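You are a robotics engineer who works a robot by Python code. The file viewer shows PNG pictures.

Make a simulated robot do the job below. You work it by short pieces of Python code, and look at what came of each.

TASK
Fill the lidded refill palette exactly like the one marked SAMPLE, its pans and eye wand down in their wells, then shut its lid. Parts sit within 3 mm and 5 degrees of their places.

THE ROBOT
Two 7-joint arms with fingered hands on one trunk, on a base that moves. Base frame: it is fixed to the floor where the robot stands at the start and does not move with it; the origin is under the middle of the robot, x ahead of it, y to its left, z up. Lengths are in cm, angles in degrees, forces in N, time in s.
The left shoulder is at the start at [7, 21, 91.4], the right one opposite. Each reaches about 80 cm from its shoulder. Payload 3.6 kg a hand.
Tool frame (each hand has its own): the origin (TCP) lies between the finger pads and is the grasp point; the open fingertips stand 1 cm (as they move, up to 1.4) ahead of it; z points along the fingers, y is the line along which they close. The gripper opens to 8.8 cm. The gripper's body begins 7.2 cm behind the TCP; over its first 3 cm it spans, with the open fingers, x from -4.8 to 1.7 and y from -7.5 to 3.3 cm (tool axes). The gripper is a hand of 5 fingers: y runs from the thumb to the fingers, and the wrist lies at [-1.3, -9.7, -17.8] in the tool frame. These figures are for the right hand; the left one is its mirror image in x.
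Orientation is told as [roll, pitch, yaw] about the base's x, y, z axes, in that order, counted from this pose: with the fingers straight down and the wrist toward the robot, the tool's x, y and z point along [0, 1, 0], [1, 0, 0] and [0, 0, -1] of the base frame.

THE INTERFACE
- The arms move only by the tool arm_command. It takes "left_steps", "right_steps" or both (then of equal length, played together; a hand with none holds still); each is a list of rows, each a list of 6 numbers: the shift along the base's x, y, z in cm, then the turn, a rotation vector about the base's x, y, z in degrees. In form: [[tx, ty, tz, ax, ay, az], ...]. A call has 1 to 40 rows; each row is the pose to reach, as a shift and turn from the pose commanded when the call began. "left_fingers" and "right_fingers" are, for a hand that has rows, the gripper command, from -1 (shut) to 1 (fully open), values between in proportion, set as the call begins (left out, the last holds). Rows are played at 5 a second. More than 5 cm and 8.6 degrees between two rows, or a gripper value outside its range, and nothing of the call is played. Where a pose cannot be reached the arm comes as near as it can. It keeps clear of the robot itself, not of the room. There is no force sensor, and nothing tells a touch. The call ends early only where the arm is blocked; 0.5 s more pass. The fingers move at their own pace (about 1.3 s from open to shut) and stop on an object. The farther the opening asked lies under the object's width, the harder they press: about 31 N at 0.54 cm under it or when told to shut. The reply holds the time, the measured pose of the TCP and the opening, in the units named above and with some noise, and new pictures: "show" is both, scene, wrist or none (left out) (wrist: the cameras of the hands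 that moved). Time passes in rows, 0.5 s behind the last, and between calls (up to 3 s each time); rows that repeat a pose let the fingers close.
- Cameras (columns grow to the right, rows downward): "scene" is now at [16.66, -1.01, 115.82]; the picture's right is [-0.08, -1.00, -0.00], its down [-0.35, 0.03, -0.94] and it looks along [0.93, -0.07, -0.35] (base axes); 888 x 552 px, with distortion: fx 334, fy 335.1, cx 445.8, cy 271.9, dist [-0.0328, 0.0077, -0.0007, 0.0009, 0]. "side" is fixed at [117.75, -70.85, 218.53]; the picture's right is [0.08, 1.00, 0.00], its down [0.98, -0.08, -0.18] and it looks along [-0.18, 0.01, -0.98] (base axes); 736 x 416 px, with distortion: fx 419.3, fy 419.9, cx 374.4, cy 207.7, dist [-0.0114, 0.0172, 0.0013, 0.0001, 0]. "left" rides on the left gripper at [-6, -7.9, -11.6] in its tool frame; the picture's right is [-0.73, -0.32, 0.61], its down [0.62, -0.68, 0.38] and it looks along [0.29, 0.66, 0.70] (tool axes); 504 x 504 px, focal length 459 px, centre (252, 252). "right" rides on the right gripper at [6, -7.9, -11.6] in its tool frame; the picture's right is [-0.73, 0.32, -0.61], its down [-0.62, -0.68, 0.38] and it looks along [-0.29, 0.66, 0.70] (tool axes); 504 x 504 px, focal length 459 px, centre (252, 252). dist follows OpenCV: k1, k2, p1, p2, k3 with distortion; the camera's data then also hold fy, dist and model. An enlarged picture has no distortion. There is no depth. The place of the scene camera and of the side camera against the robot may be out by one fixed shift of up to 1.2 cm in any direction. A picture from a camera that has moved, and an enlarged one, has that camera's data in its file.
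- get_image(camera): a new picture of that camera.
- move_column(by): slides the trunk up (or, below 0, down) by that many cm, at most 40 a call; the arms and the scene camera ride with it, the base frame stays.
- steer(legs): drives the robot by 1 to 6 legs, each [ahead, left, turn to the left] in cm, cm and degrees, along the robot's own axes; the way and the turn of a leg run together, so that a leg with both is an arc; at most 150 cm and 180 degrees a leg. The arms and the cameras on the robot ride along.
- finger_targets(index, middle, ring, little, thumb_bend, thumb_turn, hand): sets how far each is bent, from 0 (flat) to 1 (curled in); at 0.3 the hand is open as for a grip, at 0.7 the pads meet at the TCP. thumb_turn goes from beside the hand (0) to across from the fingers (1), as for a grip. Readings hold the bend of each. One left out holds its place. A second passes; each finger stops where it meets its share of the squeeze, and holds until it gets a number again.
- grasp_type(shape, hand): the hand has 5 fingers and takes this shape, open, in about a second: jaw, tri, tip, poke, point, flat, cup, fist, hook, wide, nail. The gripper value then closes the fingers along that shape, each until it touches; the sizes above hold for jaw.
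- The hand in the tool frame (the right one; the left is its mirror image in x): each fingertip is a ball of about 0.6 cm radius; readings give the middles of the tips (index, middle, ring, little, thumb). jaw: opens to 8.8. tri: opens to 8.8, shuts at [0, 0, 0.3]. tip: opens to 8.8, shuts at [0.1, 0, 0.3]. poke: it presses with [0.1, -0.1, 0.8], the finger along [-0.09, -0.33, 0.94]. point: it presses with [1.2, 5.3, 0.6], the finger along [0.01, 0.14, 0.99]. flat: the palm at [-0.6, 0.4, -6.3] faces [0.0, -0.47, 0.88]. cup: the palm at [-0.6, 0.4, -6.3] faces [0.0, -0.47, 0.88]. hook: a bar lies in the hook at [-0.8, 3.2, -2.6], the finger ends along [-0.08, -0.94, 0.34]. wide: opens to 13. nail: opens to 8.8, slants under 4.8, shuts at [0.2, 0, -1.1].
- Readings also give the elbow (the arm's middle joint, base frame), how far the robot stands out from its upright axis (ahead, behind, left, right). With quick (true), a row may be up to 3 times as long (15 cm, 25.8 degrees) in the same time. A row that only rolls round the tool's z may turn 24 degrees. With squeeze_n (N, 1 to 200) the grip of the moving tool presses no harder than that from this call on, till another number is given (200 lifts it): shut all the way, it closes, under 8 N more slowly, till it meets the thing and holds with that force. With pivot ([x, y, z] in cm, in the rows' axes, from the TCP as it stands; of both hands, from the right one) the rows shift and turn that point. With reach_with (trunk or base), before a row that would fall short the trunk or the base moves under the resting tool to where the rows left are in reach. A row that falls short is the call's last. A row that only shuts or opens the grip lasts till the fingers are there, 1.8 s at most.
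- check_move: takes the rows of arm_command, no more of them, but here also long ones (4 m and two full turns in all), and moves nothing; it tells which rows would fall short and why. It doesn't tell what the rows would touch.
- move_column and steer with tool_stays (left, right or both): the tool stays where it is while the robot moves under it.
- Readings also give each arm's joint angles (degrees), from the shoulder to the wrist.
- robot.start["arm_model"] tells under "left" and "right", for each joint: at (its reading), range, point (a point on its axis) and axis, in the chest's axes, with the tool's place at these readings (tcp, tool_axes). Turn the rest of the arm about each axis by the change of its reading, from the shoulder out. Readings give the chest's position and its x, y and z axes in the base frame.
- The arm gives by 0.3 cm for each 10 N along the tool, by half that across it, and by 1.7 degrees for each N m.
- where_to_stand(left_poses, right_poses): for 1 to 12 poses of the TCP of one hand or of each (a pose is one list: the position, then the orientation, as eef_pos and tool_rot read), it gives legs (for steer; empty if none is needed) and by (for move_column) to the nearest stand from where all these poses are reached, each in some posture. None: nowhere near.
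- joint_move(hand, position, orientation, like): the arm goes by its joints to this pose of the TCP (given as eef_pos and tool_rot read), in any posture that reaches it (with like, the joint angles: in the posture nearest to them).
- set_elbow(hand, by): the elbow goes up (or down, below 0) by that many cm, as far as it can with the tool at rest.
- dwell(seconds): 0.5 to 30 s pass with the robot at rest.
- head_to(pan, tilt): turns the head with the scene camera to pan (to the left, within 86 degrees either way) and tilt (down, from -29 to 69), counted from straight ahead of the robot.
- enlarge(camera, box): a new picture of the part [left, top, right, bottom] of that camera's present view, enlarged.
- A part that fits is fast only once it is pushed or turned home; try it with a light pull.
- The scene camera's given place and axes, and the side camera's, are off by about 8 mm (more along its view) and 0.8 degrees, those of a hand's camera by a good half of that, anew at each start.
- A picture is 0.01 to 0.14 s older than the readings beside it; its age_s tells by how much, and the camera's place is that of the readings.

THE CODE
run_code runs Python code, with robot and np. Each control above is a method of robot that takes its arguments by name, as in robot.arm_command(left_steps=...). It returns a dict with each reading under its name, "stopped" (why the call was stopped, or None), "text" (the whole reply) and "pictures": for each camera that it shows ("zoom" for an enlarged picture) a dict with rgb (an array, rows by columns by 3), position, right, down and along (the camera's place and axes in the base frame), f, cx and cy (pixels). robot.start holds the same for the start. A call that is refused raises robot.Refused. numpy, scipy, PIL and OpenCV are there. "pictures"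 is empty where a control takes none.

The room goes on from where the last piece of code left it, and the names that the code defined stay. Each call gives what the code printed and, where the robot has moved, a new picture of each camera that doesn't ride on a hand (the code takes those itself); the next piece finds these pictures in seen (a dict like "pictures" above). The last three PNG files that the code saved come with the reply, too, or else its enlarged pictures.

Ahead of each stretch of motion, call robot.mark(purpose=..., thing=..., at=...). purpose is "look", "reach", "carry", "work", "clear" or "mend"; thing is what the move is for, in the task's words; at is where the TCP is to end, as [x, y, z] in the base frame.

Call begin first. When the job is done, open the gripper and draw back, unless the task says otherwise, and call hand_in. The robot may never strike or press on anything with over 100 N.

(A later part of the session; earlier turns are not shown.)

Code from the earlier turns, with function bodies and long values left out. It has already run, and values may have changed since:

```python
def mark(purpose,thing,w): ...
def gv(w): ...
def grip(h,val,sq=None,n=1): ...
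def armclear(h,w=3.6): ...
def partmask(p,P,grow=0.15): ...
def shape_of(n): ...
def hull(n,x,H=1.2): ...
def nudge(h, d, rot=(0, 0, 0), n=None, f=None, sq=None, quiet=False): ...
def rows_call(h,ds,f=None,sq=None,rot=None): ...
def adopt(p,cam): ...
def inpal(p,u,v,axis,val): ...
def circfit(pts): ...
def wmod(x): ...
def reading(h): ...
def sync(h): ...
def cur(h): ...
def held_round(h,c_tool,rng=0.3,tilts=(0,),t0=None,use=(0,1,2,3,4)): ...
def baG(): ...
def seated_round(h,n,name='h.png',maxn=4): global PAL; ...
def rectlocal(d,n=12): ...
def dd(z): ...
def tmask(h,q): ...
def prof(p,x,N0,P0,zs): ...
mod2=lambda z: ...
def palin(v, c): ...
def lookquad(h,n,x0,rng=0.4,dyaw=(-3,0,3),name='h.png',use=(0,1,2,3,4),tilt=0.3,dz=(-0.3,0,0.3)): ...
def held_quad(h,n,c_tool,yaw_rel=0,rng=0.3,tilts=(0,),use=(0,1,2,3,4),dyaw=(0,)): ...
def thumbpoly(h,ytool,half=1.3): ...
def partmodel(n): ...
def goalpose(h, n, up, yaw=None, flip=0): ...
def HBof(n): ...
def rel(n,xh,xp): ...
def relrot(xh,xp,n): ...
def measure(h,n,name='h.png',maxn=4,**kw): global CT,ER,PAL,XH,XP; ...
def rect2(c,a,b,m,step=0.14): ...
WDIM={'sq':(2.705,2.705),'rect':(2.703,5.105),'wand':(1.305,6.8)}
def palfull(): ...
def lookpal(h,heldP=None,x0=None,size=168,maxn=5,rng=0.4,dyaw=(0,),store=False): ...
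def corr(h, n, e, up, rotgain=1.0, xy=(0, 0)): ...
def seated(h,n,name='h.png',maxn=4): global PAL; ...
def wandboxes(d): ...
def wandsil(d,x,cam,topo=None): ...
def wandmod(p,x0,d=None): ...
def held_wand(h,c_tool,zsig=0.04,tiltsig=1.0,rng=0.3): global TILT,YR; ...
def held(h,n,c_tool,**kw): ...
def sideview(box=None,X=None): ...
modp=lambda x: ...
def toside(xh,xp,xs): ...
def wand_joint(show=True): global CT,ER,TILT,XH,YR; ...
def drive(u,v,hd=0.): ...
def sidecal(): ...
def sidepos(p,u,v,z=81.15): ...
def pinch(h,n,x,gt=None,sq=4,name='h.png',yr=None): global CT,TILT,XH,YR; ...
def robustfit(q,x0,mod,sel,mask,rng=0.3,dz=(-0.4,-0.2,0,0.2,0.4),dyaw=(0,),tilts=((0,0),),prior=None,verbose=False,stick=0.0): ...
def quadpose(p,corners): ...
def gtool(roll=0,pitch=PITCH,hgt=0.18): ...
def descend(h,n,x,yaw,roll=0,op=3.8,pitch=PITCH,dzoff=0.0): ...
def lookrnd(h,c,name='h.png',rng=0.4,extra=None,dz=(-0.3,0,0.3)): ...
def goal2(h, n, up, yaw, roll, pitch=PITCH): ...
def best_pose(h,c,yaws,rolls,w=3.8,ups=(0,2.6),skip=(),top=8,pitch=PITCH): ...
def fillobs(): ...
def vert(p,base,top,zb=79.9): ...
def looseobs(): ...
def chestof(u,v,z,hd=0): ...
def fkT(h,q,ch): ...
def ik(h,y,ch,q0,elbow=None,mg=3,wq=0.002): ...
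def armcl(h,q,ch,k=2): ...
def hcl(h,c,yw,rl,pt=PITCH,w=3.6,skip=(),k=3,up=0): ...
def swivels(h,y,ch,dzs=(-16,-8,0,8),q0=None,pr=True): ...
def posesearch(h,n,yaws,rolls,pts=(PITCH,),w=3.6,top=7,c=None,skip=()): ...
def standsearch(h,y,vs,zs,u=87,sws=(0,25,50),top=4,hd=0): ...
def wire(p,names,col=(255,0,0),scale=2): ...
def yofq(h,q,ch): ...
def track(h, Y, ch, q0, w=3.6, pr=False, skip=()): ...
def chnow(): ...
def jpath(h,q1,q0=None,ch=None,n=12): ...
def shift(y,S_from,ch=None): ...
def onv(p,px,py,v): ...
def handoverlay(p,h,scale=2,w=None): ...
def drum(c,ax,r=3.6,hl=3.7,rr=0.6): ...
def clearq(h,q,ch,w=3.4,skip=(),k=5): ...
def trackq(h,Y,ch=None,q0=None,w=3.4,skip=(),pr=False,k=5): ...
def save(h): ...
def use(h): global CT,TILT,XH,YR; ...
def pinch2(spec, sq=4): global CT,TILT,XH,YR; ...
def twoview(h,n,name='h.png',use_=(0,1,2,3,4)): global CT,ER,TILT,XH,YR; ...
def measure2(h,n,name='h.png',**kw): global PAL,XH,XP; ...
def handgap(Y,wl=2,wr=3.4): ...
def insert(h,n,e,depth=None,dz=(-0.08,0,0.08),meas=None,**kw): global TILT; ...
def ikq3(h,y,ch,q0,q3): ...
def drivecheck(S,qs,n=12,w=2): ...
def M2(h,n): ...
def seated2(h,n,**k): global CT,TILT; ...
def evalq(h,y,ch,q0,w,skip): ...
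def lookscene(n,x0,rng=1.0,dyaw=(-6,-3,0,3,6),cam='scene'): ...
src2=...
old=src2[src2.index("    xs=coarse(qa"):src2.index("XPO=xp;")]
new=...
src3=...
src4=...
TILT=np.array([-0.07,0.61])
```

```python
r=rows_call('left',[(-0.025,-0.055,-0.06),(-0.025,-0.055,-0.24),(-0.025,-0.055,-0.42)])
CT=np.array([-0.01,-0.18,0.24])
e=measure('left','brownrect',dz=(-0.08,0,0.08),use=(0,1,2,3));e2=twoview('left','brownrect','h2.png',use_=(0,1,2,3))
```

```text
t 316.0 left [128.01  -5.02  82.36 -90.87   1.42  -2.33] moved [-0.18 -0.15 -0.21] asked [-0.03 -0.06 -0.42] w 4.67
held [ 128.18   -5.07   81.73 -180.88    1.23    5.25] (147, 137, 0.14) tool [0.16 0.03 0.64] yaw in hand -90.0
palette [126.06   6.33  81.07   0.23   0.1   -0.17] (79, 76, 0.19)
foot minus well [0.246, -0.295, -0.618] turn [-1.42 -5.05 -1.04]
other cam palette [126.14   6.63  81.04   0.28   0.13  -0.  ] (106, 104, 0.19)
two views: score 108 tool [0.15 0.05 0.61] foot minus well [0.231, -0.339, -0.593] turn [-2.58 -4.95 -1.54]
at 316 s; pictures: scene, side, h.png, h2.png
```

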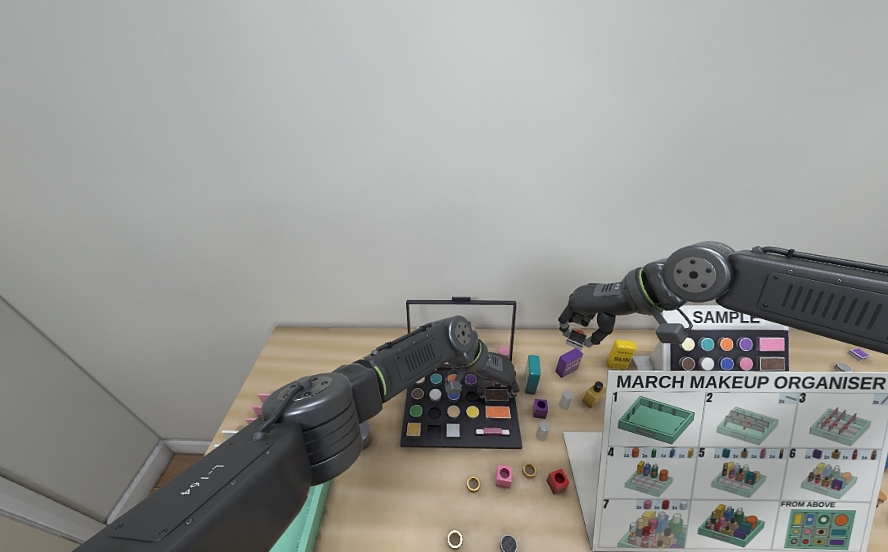

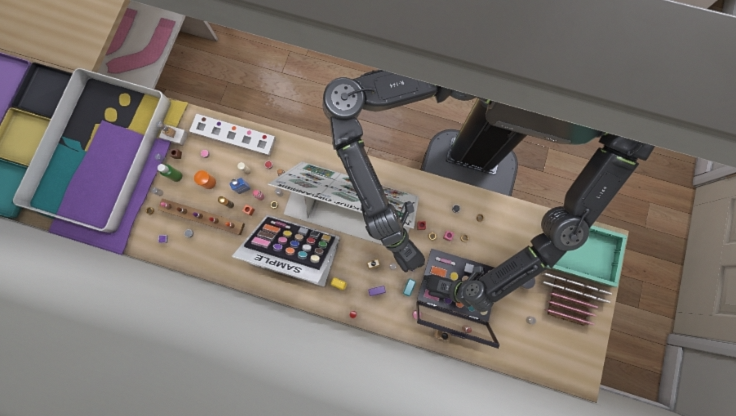

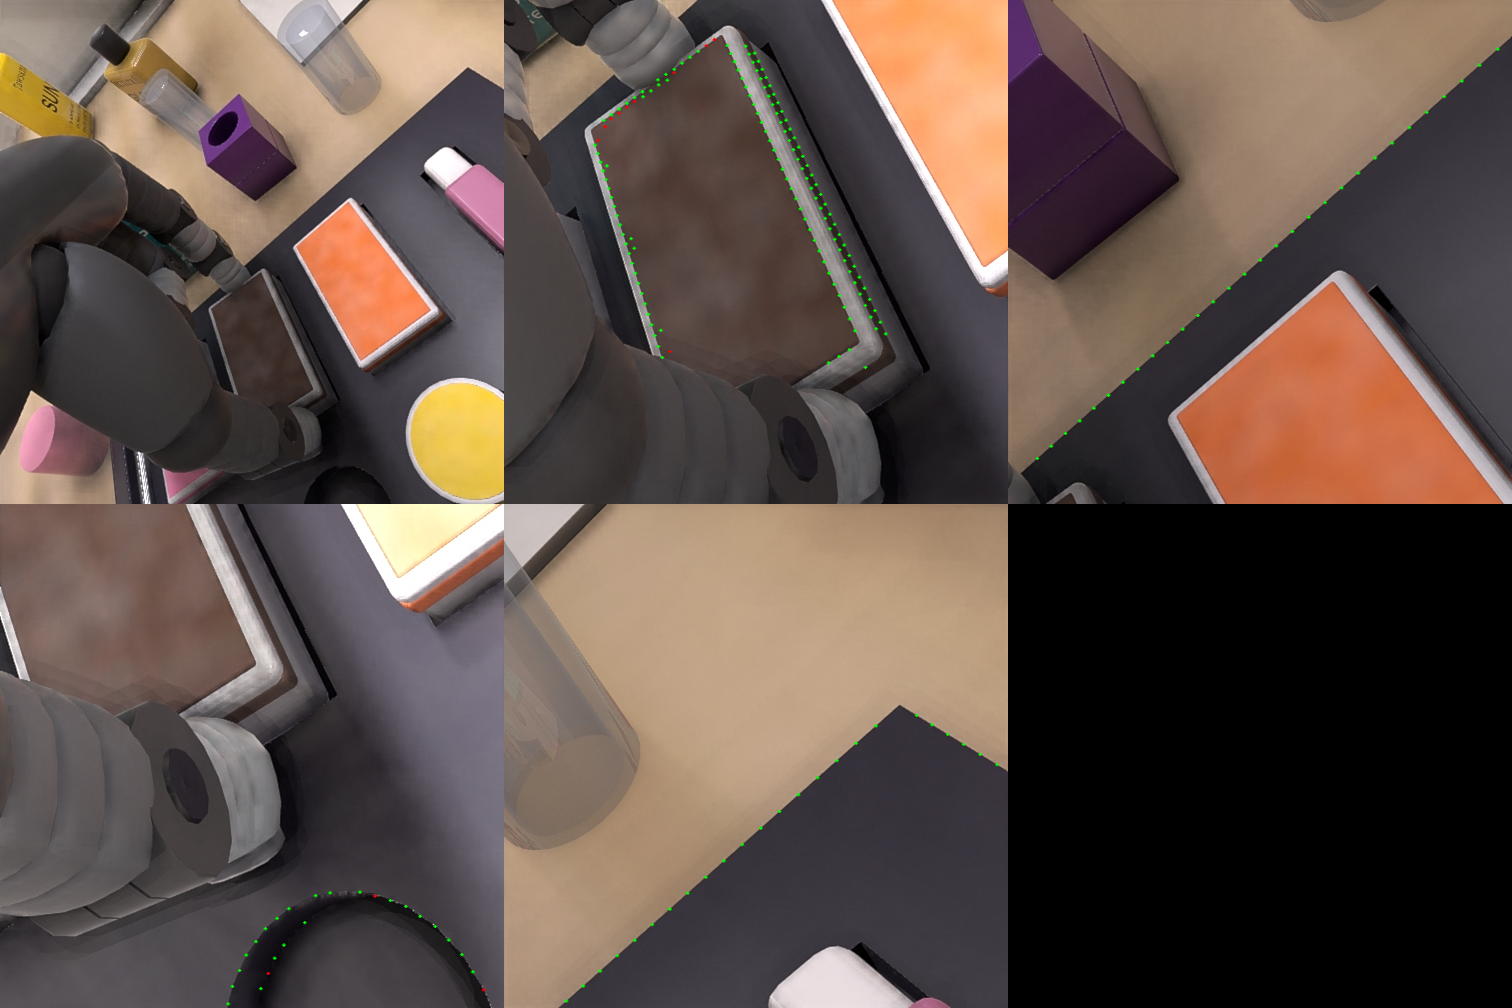

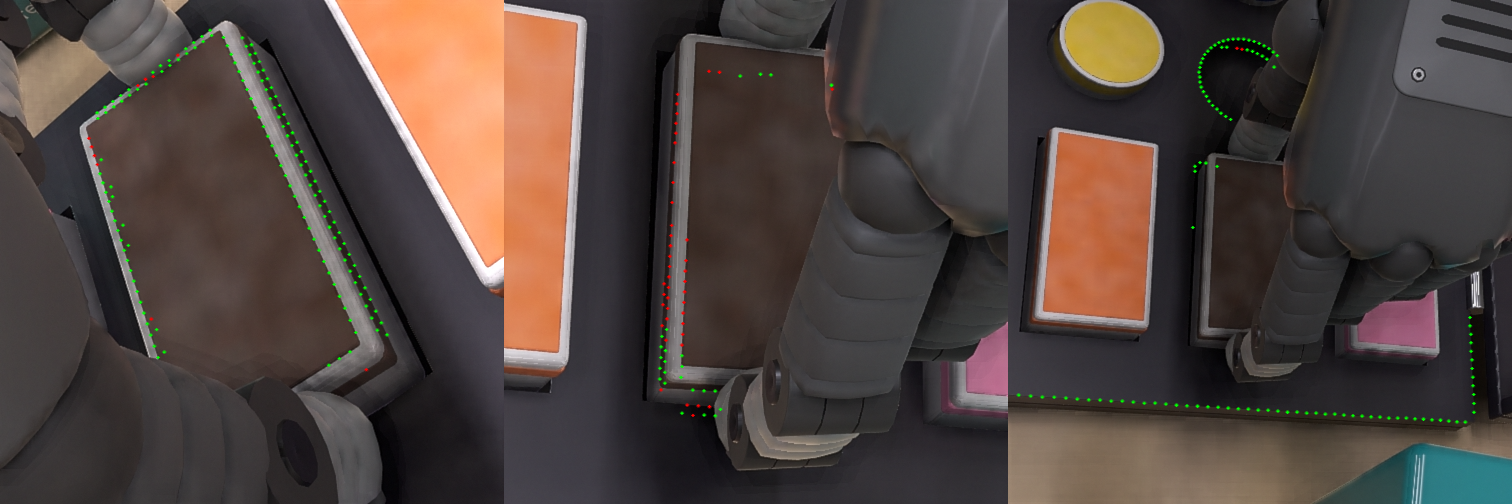

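```python
CT=np.array([-0.01,-0.18,0.22]);YR=-89.24;TILT=np.zeros(2)
e=measure('left','brownrect',dz=(-0.1,0,0.1),use=(0,1,2,3),tilts=((0,0),(0,5),(0,8),(0,11),(0,14)));e2=twoview('left','brownrect','h2.png',use_=(0,1,2,3))
```

```text
held [ 128.03   -4.86   82.1  -180.33   -0.08    6.58] (177, 163, 0.1) tool [ 0.01 -0.16  0.26] yaw in hand -89.46
palette [126.06   6.33  81.07   0.23   0.1   -0.17] (79, 76, 0.18)
foot minus well [0.122, -0.053, -0.249] turn [-0.08 -6.4  -0.56]
other cam palette [126.14   6.63  81.05   0.26   0.15  -0.01] (102, 101, 0.18)
two views: score 188 tool [ 0.03 -0.13  0.31] foot minus well [0.153, -0.096, -0.298] turn [-0.36 -6.75 -0.58]
at 316 s; pictures: h.png, h2.png
```

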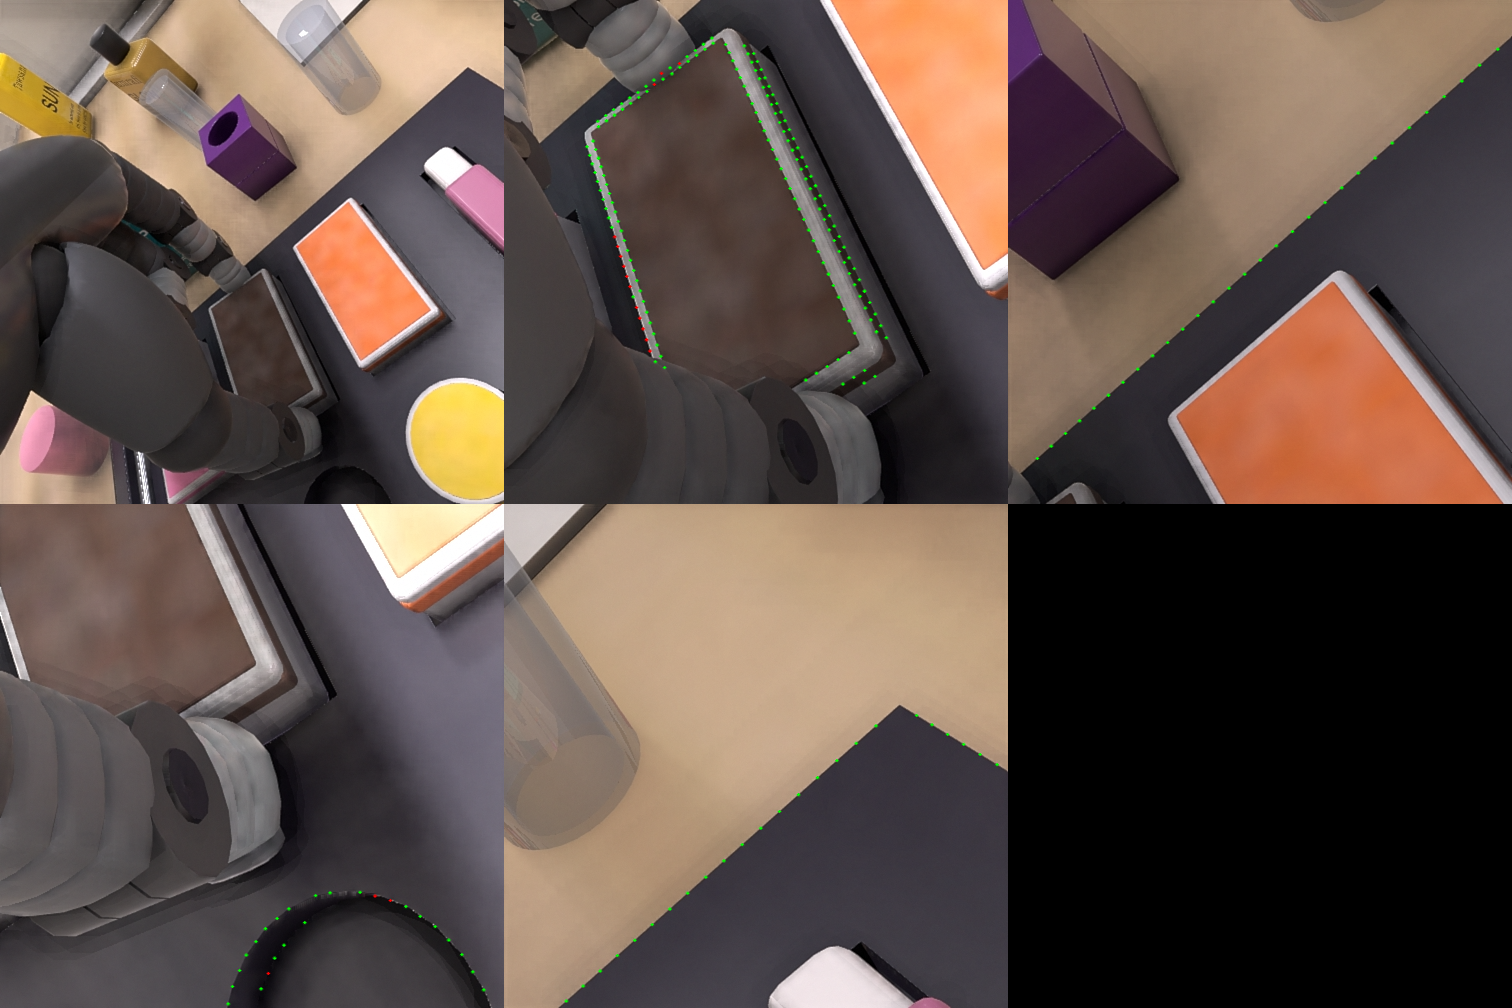

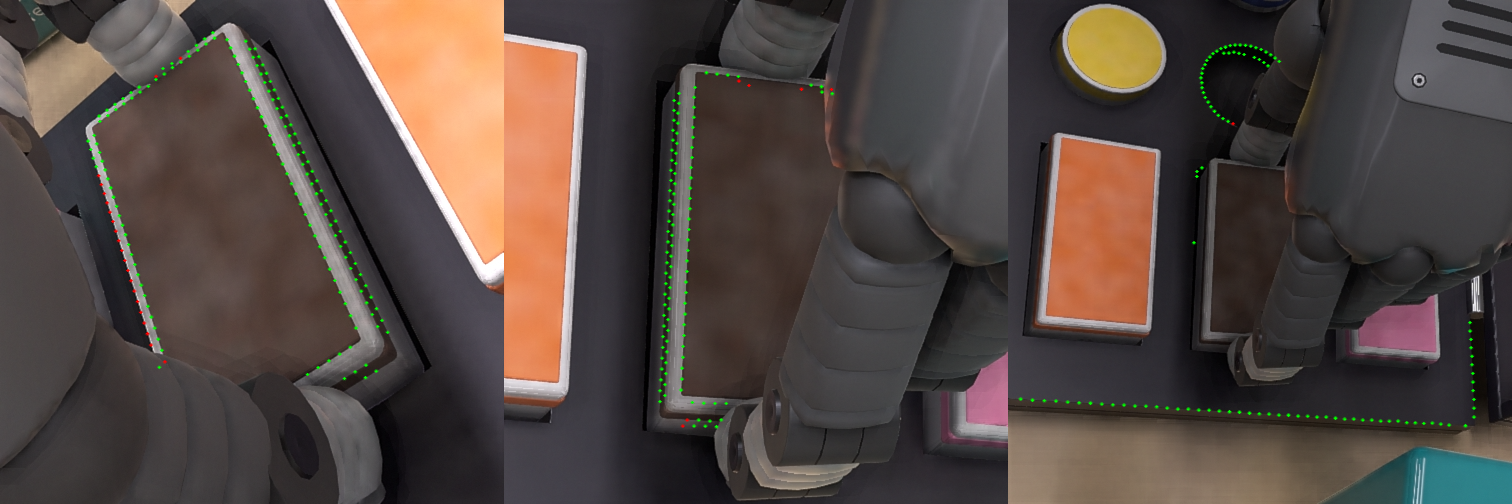

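```python
mark('mend','brown rectangular pan',(127.9,-5.0,82.3))
r=rows_call('left',[(-0.07,0.02,0.03),(-0.12,0.03,0.02),(-0.12,0.03,-0.03)])
TILT=np.zeros(2);CT=np.array([0.0,-0.17,0.25])
e=measure('left','brownrect',dz=(-0.1,0,0.1),use=(0,1,2,3),tilts=((0,0),(0,3),(0,6),(0,9)));e2=twoview('left','brownrect','h2.png',use_=(0,1,2,3))
```

```text
t 316.6 left [128.01  -5.03  82.34 -90.86   1.44  -2.26] moved [-0.   -0.02 -0.02] asked [-0.12  0.03 -0.03] w 4.67
held [ 128.02   -4.88   82.08 -180.24   -0.17    7.62] (177, 161, 0.1) tool [ 0.   -0.17  0.25] yaw in hand -89.38
palette [126.07   6.33  81.09   0.23   0.1   -0.16] (79, 76, 0.17)
foot minus well [0.127, -0.059, -0.279] turn [ 0.01 -7.44 -0.47]
other cam palette [126.15   6.64  81.02   0.32   0.17   0.  ] (99, 97, 0.19)
two views: score 186 tool [ 0.02 -0.14  0.31] foot minus well [0.157, -0.102, -0.328] turn [-0.29 -7.73 -0.5 ]
at 317 s; pictures: scene, side, h.png, h2.png
```

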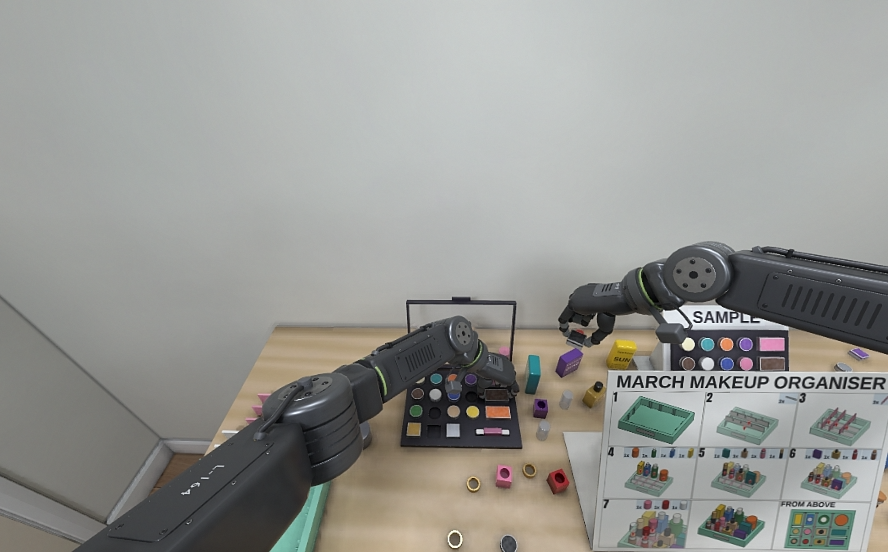

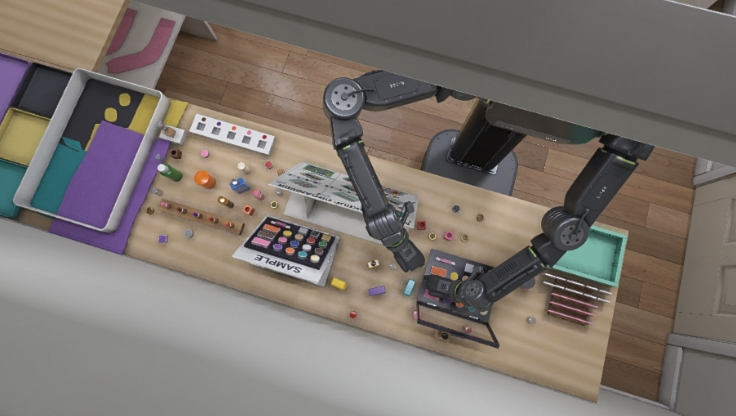

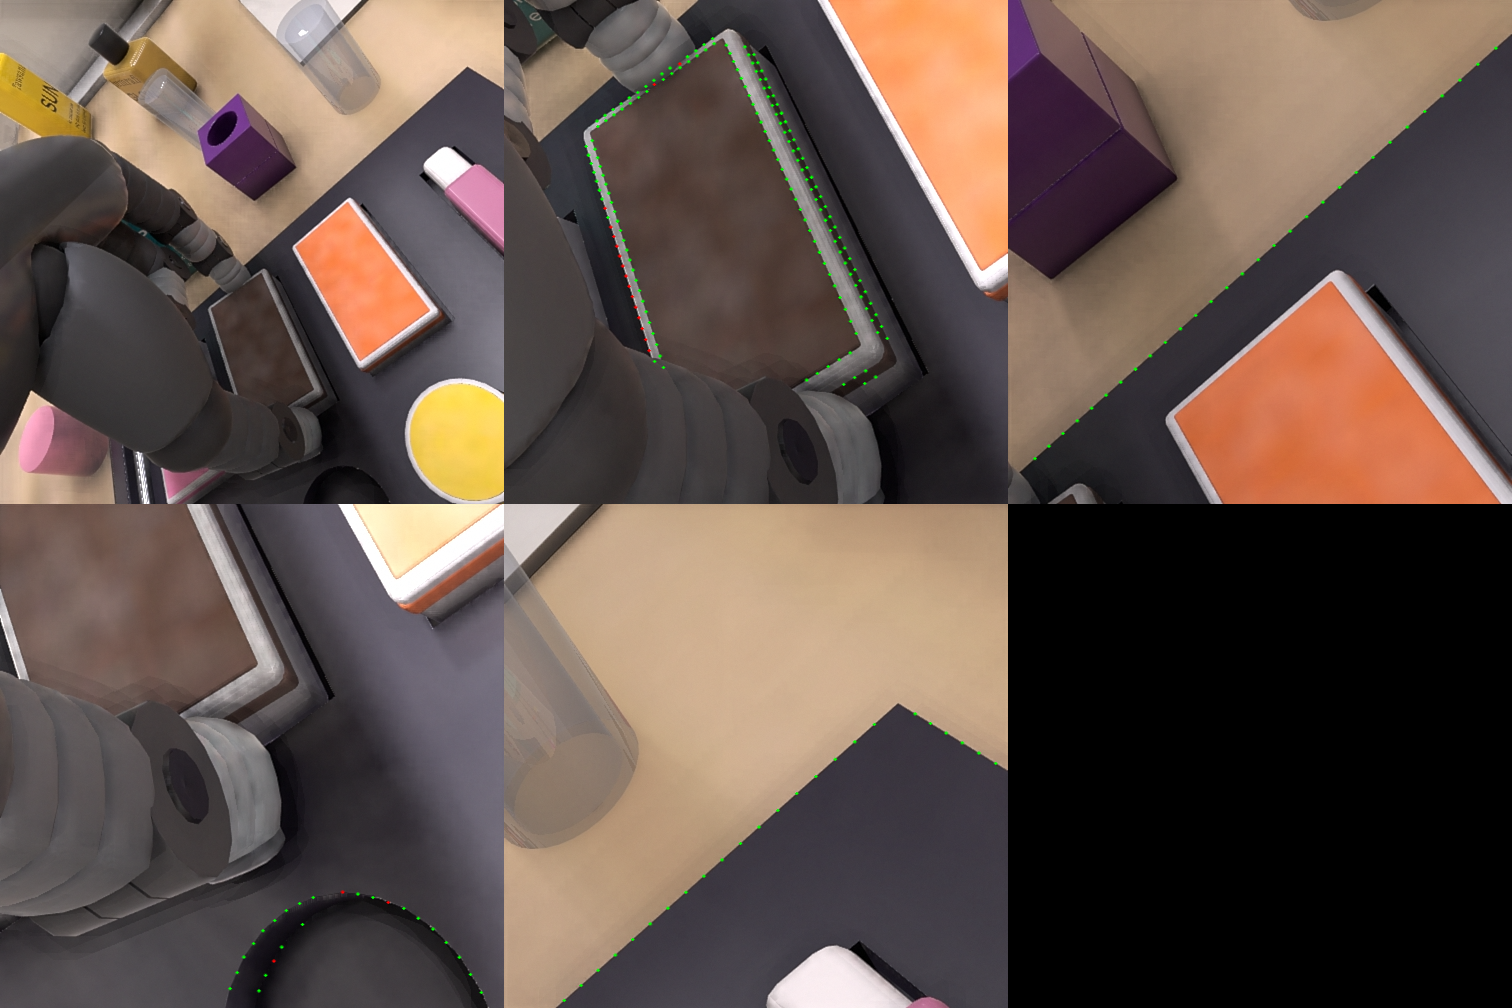

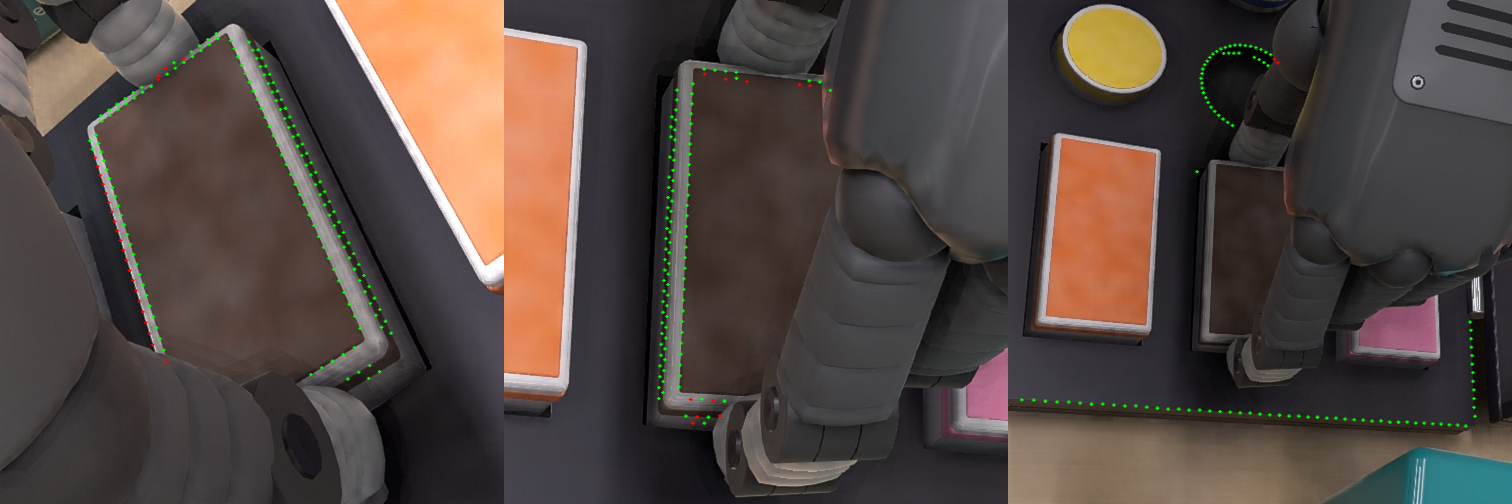

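```python
r=rows_call('left',[(-0.08,0.02,0.06),(-0.15,0.03,0.08),(-0.15,0.03,0.08)])
TILT=np.zeros(2);CT=np.array([0.0,-0.17,0.25])
e=measure('left','brownrect',dz=(-0.1,0,0.1),use=(0,1,2,3),tilts=((0,0),(0,3),(0,6),(0,9)));e2=twoview('left','brownrect','h2.png',use_=(0,1,2,3))
```

```text
t 317.4 left [127.82  -4.89  82.35 -90.83   1.45  -2.25] moved [-0.19  0.14  0.01] asked [-0.15  0.03  0.08] w 4.67
held [ 127.89   -4.71   82.12 -180.39    0.07    7.76] (170, 165, 0.1) tool [ 0.06 -0.19  0.23] yaw in hand -89.56
palette [126.04   6.43  81.06   0.33   0.11  -0.13] (79, 77, 0.12)
foot minus well [0.01, 0.0, -0.214] turn [-0.28 -7.6  -0.7 ]
other cam palette [126.15   6.64  81.03   0.28   0.16  -0.03] (94, 93, 0.21)
two views: score 195 tool [ 0.06 -0.19  0.24] foot minus well [0.014, -0.009, -0.224] turn [-0.41 -7.51 -0.69]
at 317 s; pictures: scene, side, h.png, h2.png
```

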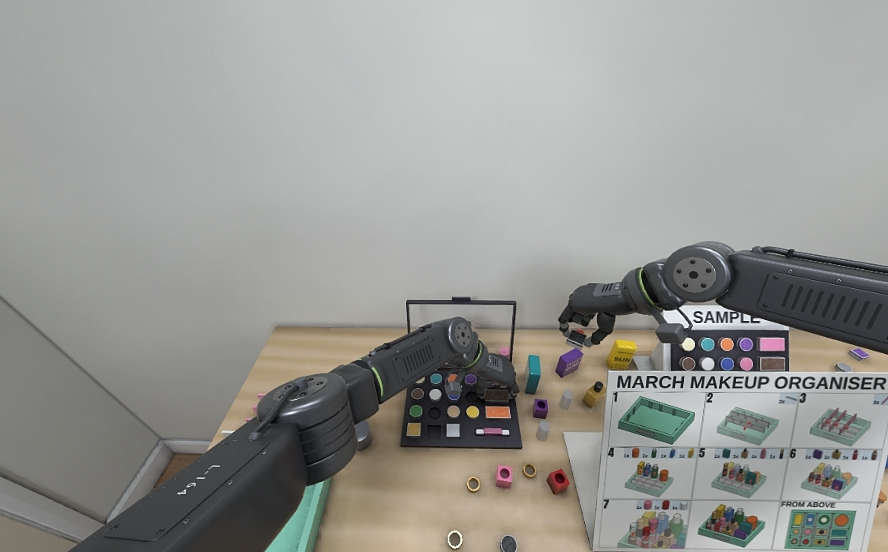

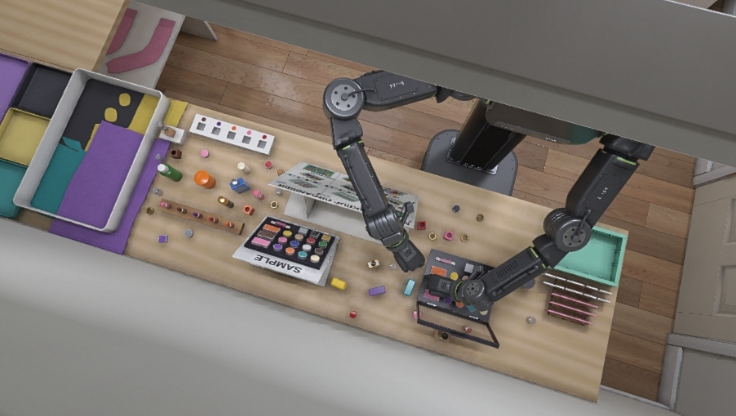

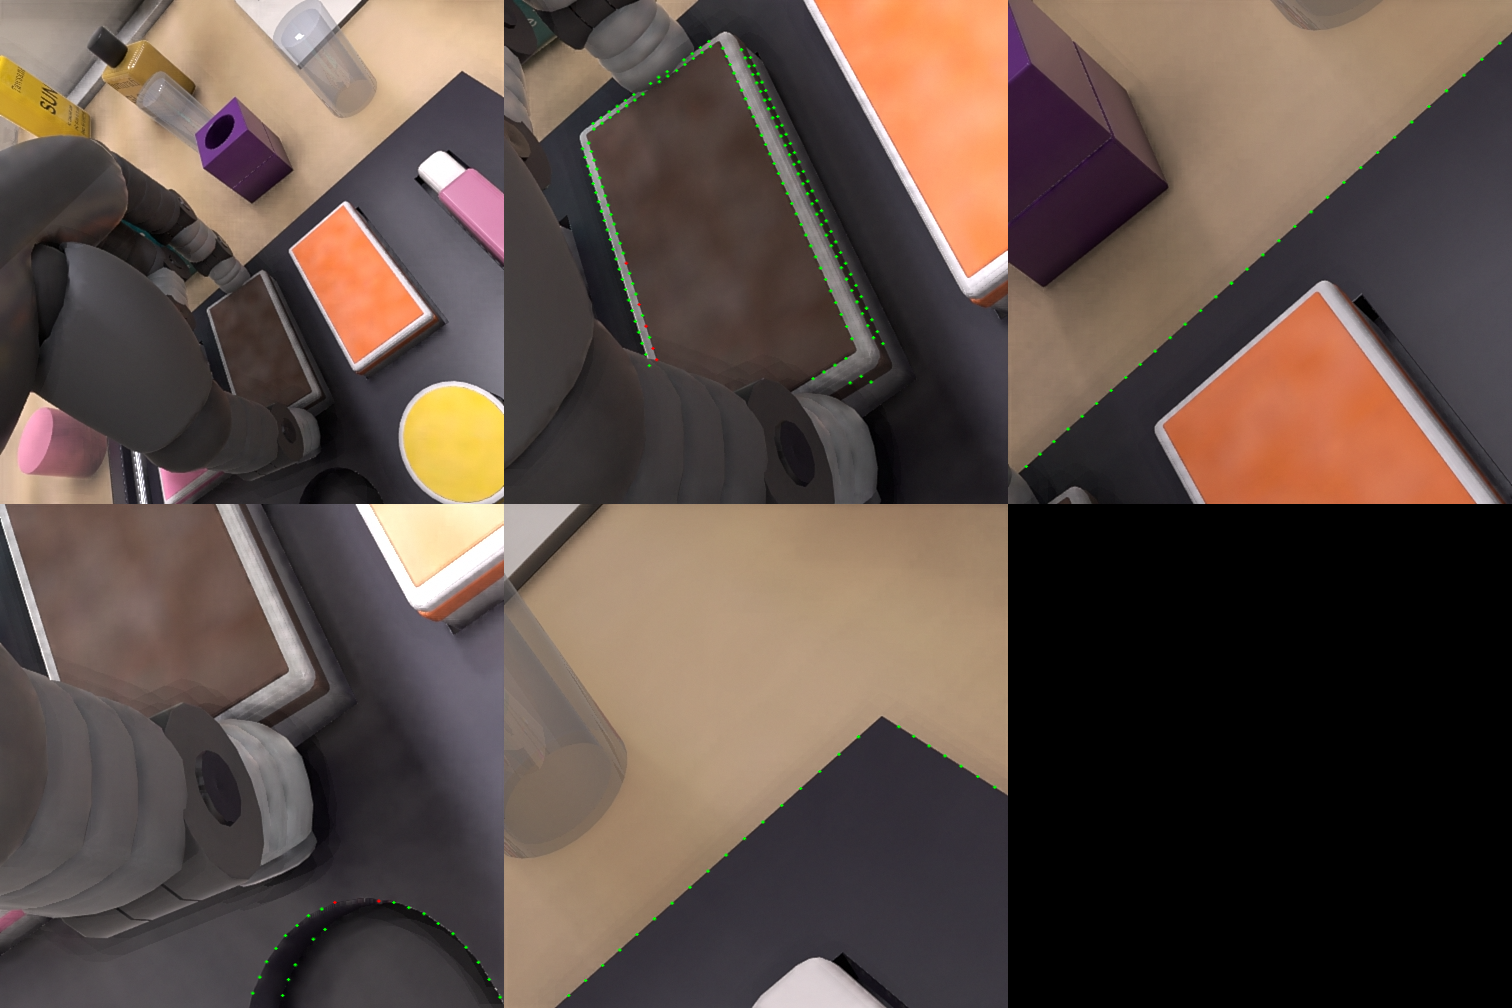

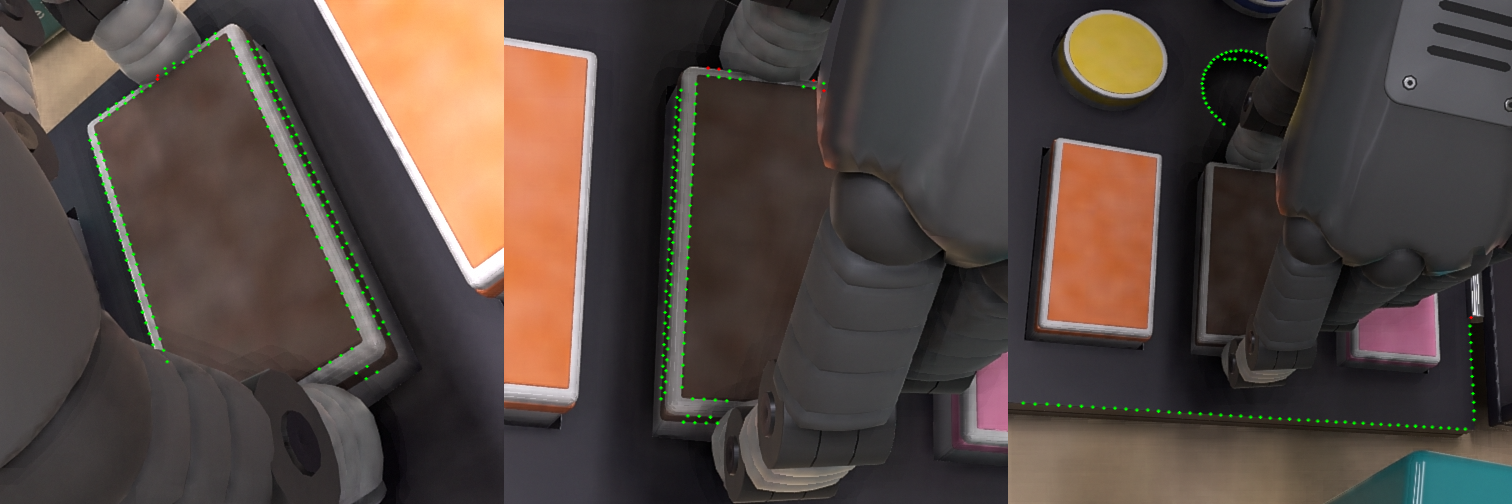

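```python
r=rows_call('left',[(0,0,-0.08),(0.01,0,-0.17)])
TILT=np.zeros(2);CT=np.array([0.05,-0.18,0.24])
e=measure('left','brownrect',dz=(-0.1,0,0.1),use=(0,1,2,3),tilts=((0,0),(0,3),(0,6),(0,9)));e2=twoview('left','brownrect','h2.png',use_=(0,1,2,3))
```

```text
t 317.9 left [127.72  -4.82  82.4  -90.79   1.46  -2.31] moved [-0.11  0.07  0.05] asked [ 0.01  0.   -0.17] w 4.7
held [ 127.81   -4.67   82.14 -180.24    0.59    7.6 ] (172, 155, 0.1) tool [ 0.08 -0.17  0.26] yaw in hand -89.45
palette [125.96   6.43  81.15   0.29   0.1   -0.15] (81, 79, 0.16)
foot minus well [0.012, 0.026, -0.283] turn [-0.76 -7.43 -0.48]
other cam palette [126.15   6.64  81.03   0.3    0.19  -0.  ] (96, 95, 0.22)
two views: score 203 tool [ 0.07 -0.18  0.24] foot minus well [0.004, 0.046, -0.259] turn [-0.57 -7.48 -0.39]
at 318 s; pictures: scene, side, h.png, h2.png
```

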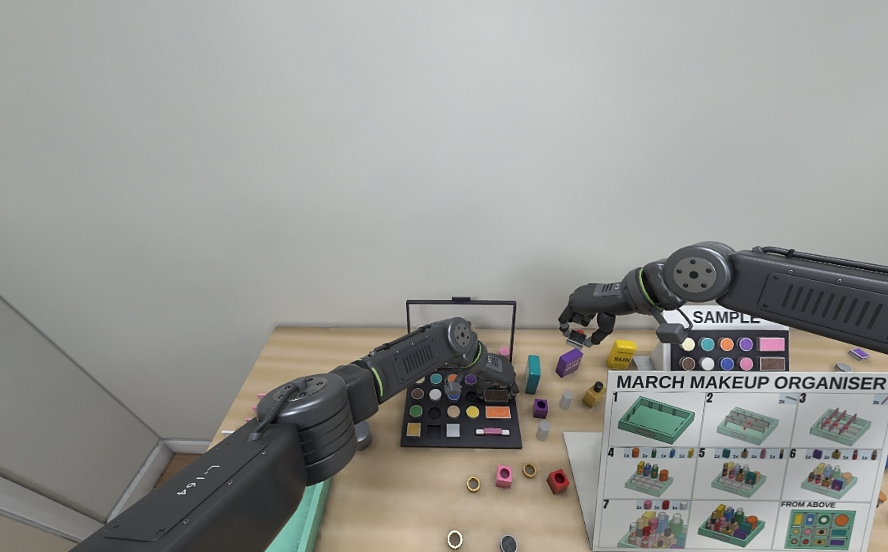

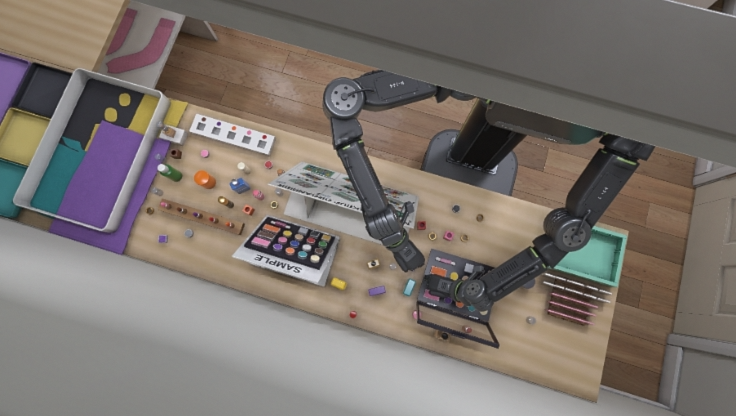

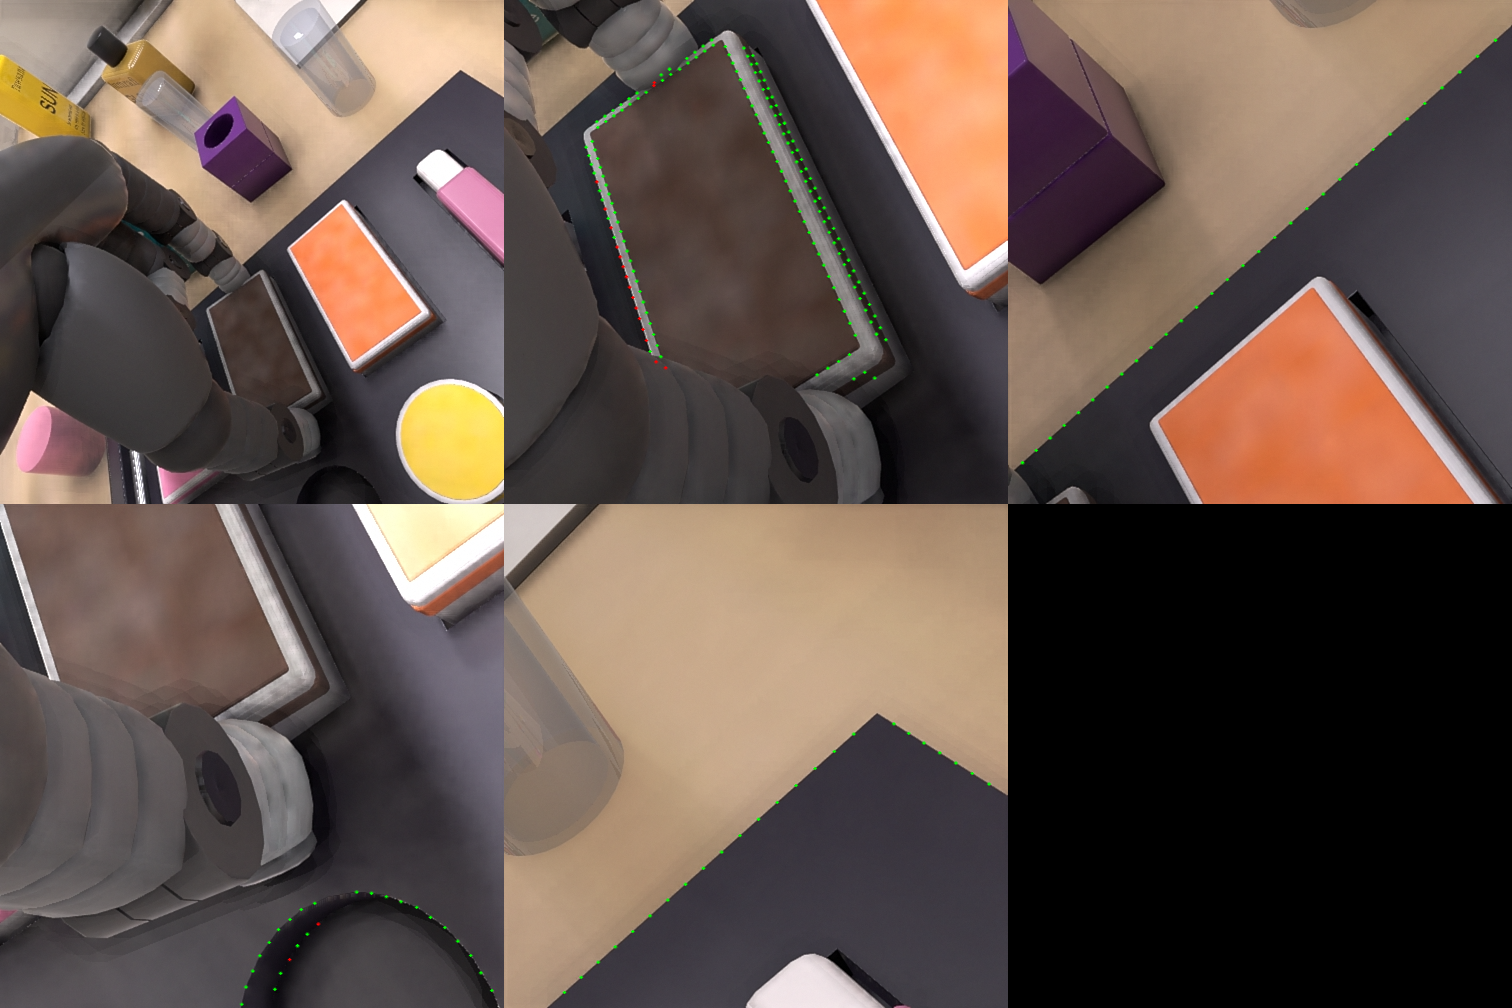

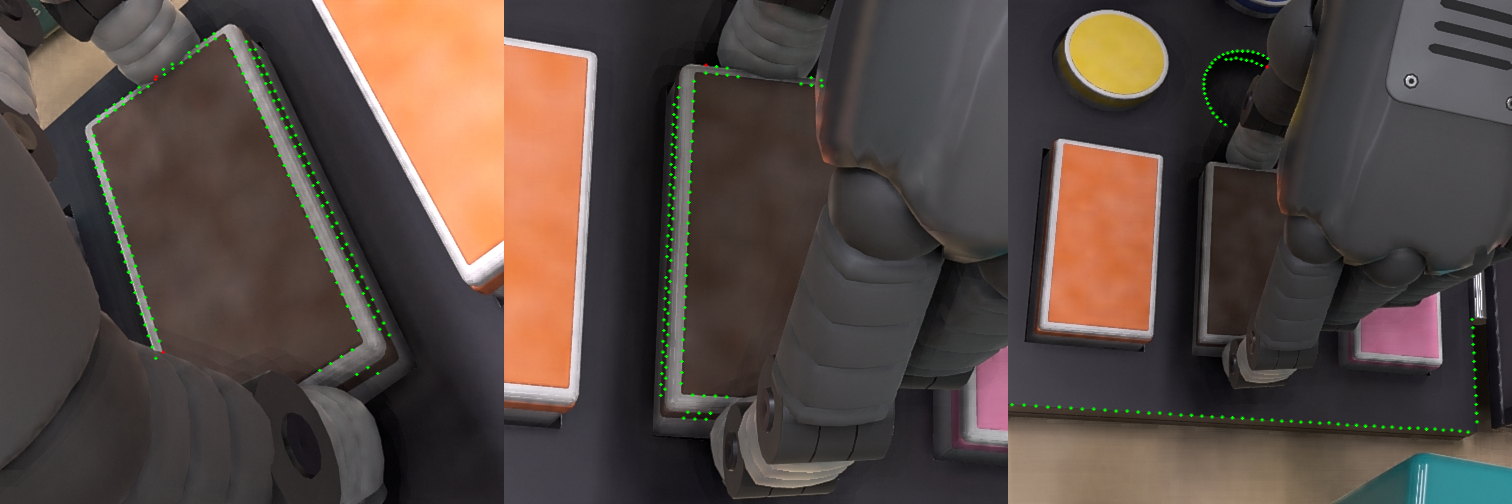

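```python
mark('clear','brown rectangular pan',(127.75,-4.85,82.38))
r=grip('left',gv(5.6))
seated('left','brownrect')
YR=-89.3;e2=seated2('left','brownrect',name='h2.png')
```

```text
t 319.3 w 5.93 tips [0.04, 3.2, 0.28] [0.13, -3.88, 0.25] [127.82  -4.82  82.14 -90.87   1.43  -2.3 ]
palette [126.17   6.52  81.08   0.15   0.14  -0.09] (64, 59, 0.03)
brownrect top minus well [-0.079, -0.114, 0.68] turn [-0.27  0.07 -0.19] (193, 191, 0.14)
palette [126.1    6.41  80.96   0.26   0.09  -0.15] (71, 69, 0.13)
other cam palette [125.87   6.39  80.86   0.35   0.01  -0.1 ] (101, 94, 0.25)
two views: score 102 tool [ 0.25 -0.21  0.18] foot minus well [-0.029, 0.112, -0.283] turn [-0.14  0.29 -0.29]
at 319 s; pictures: scene, side, h.png, h2.png
```

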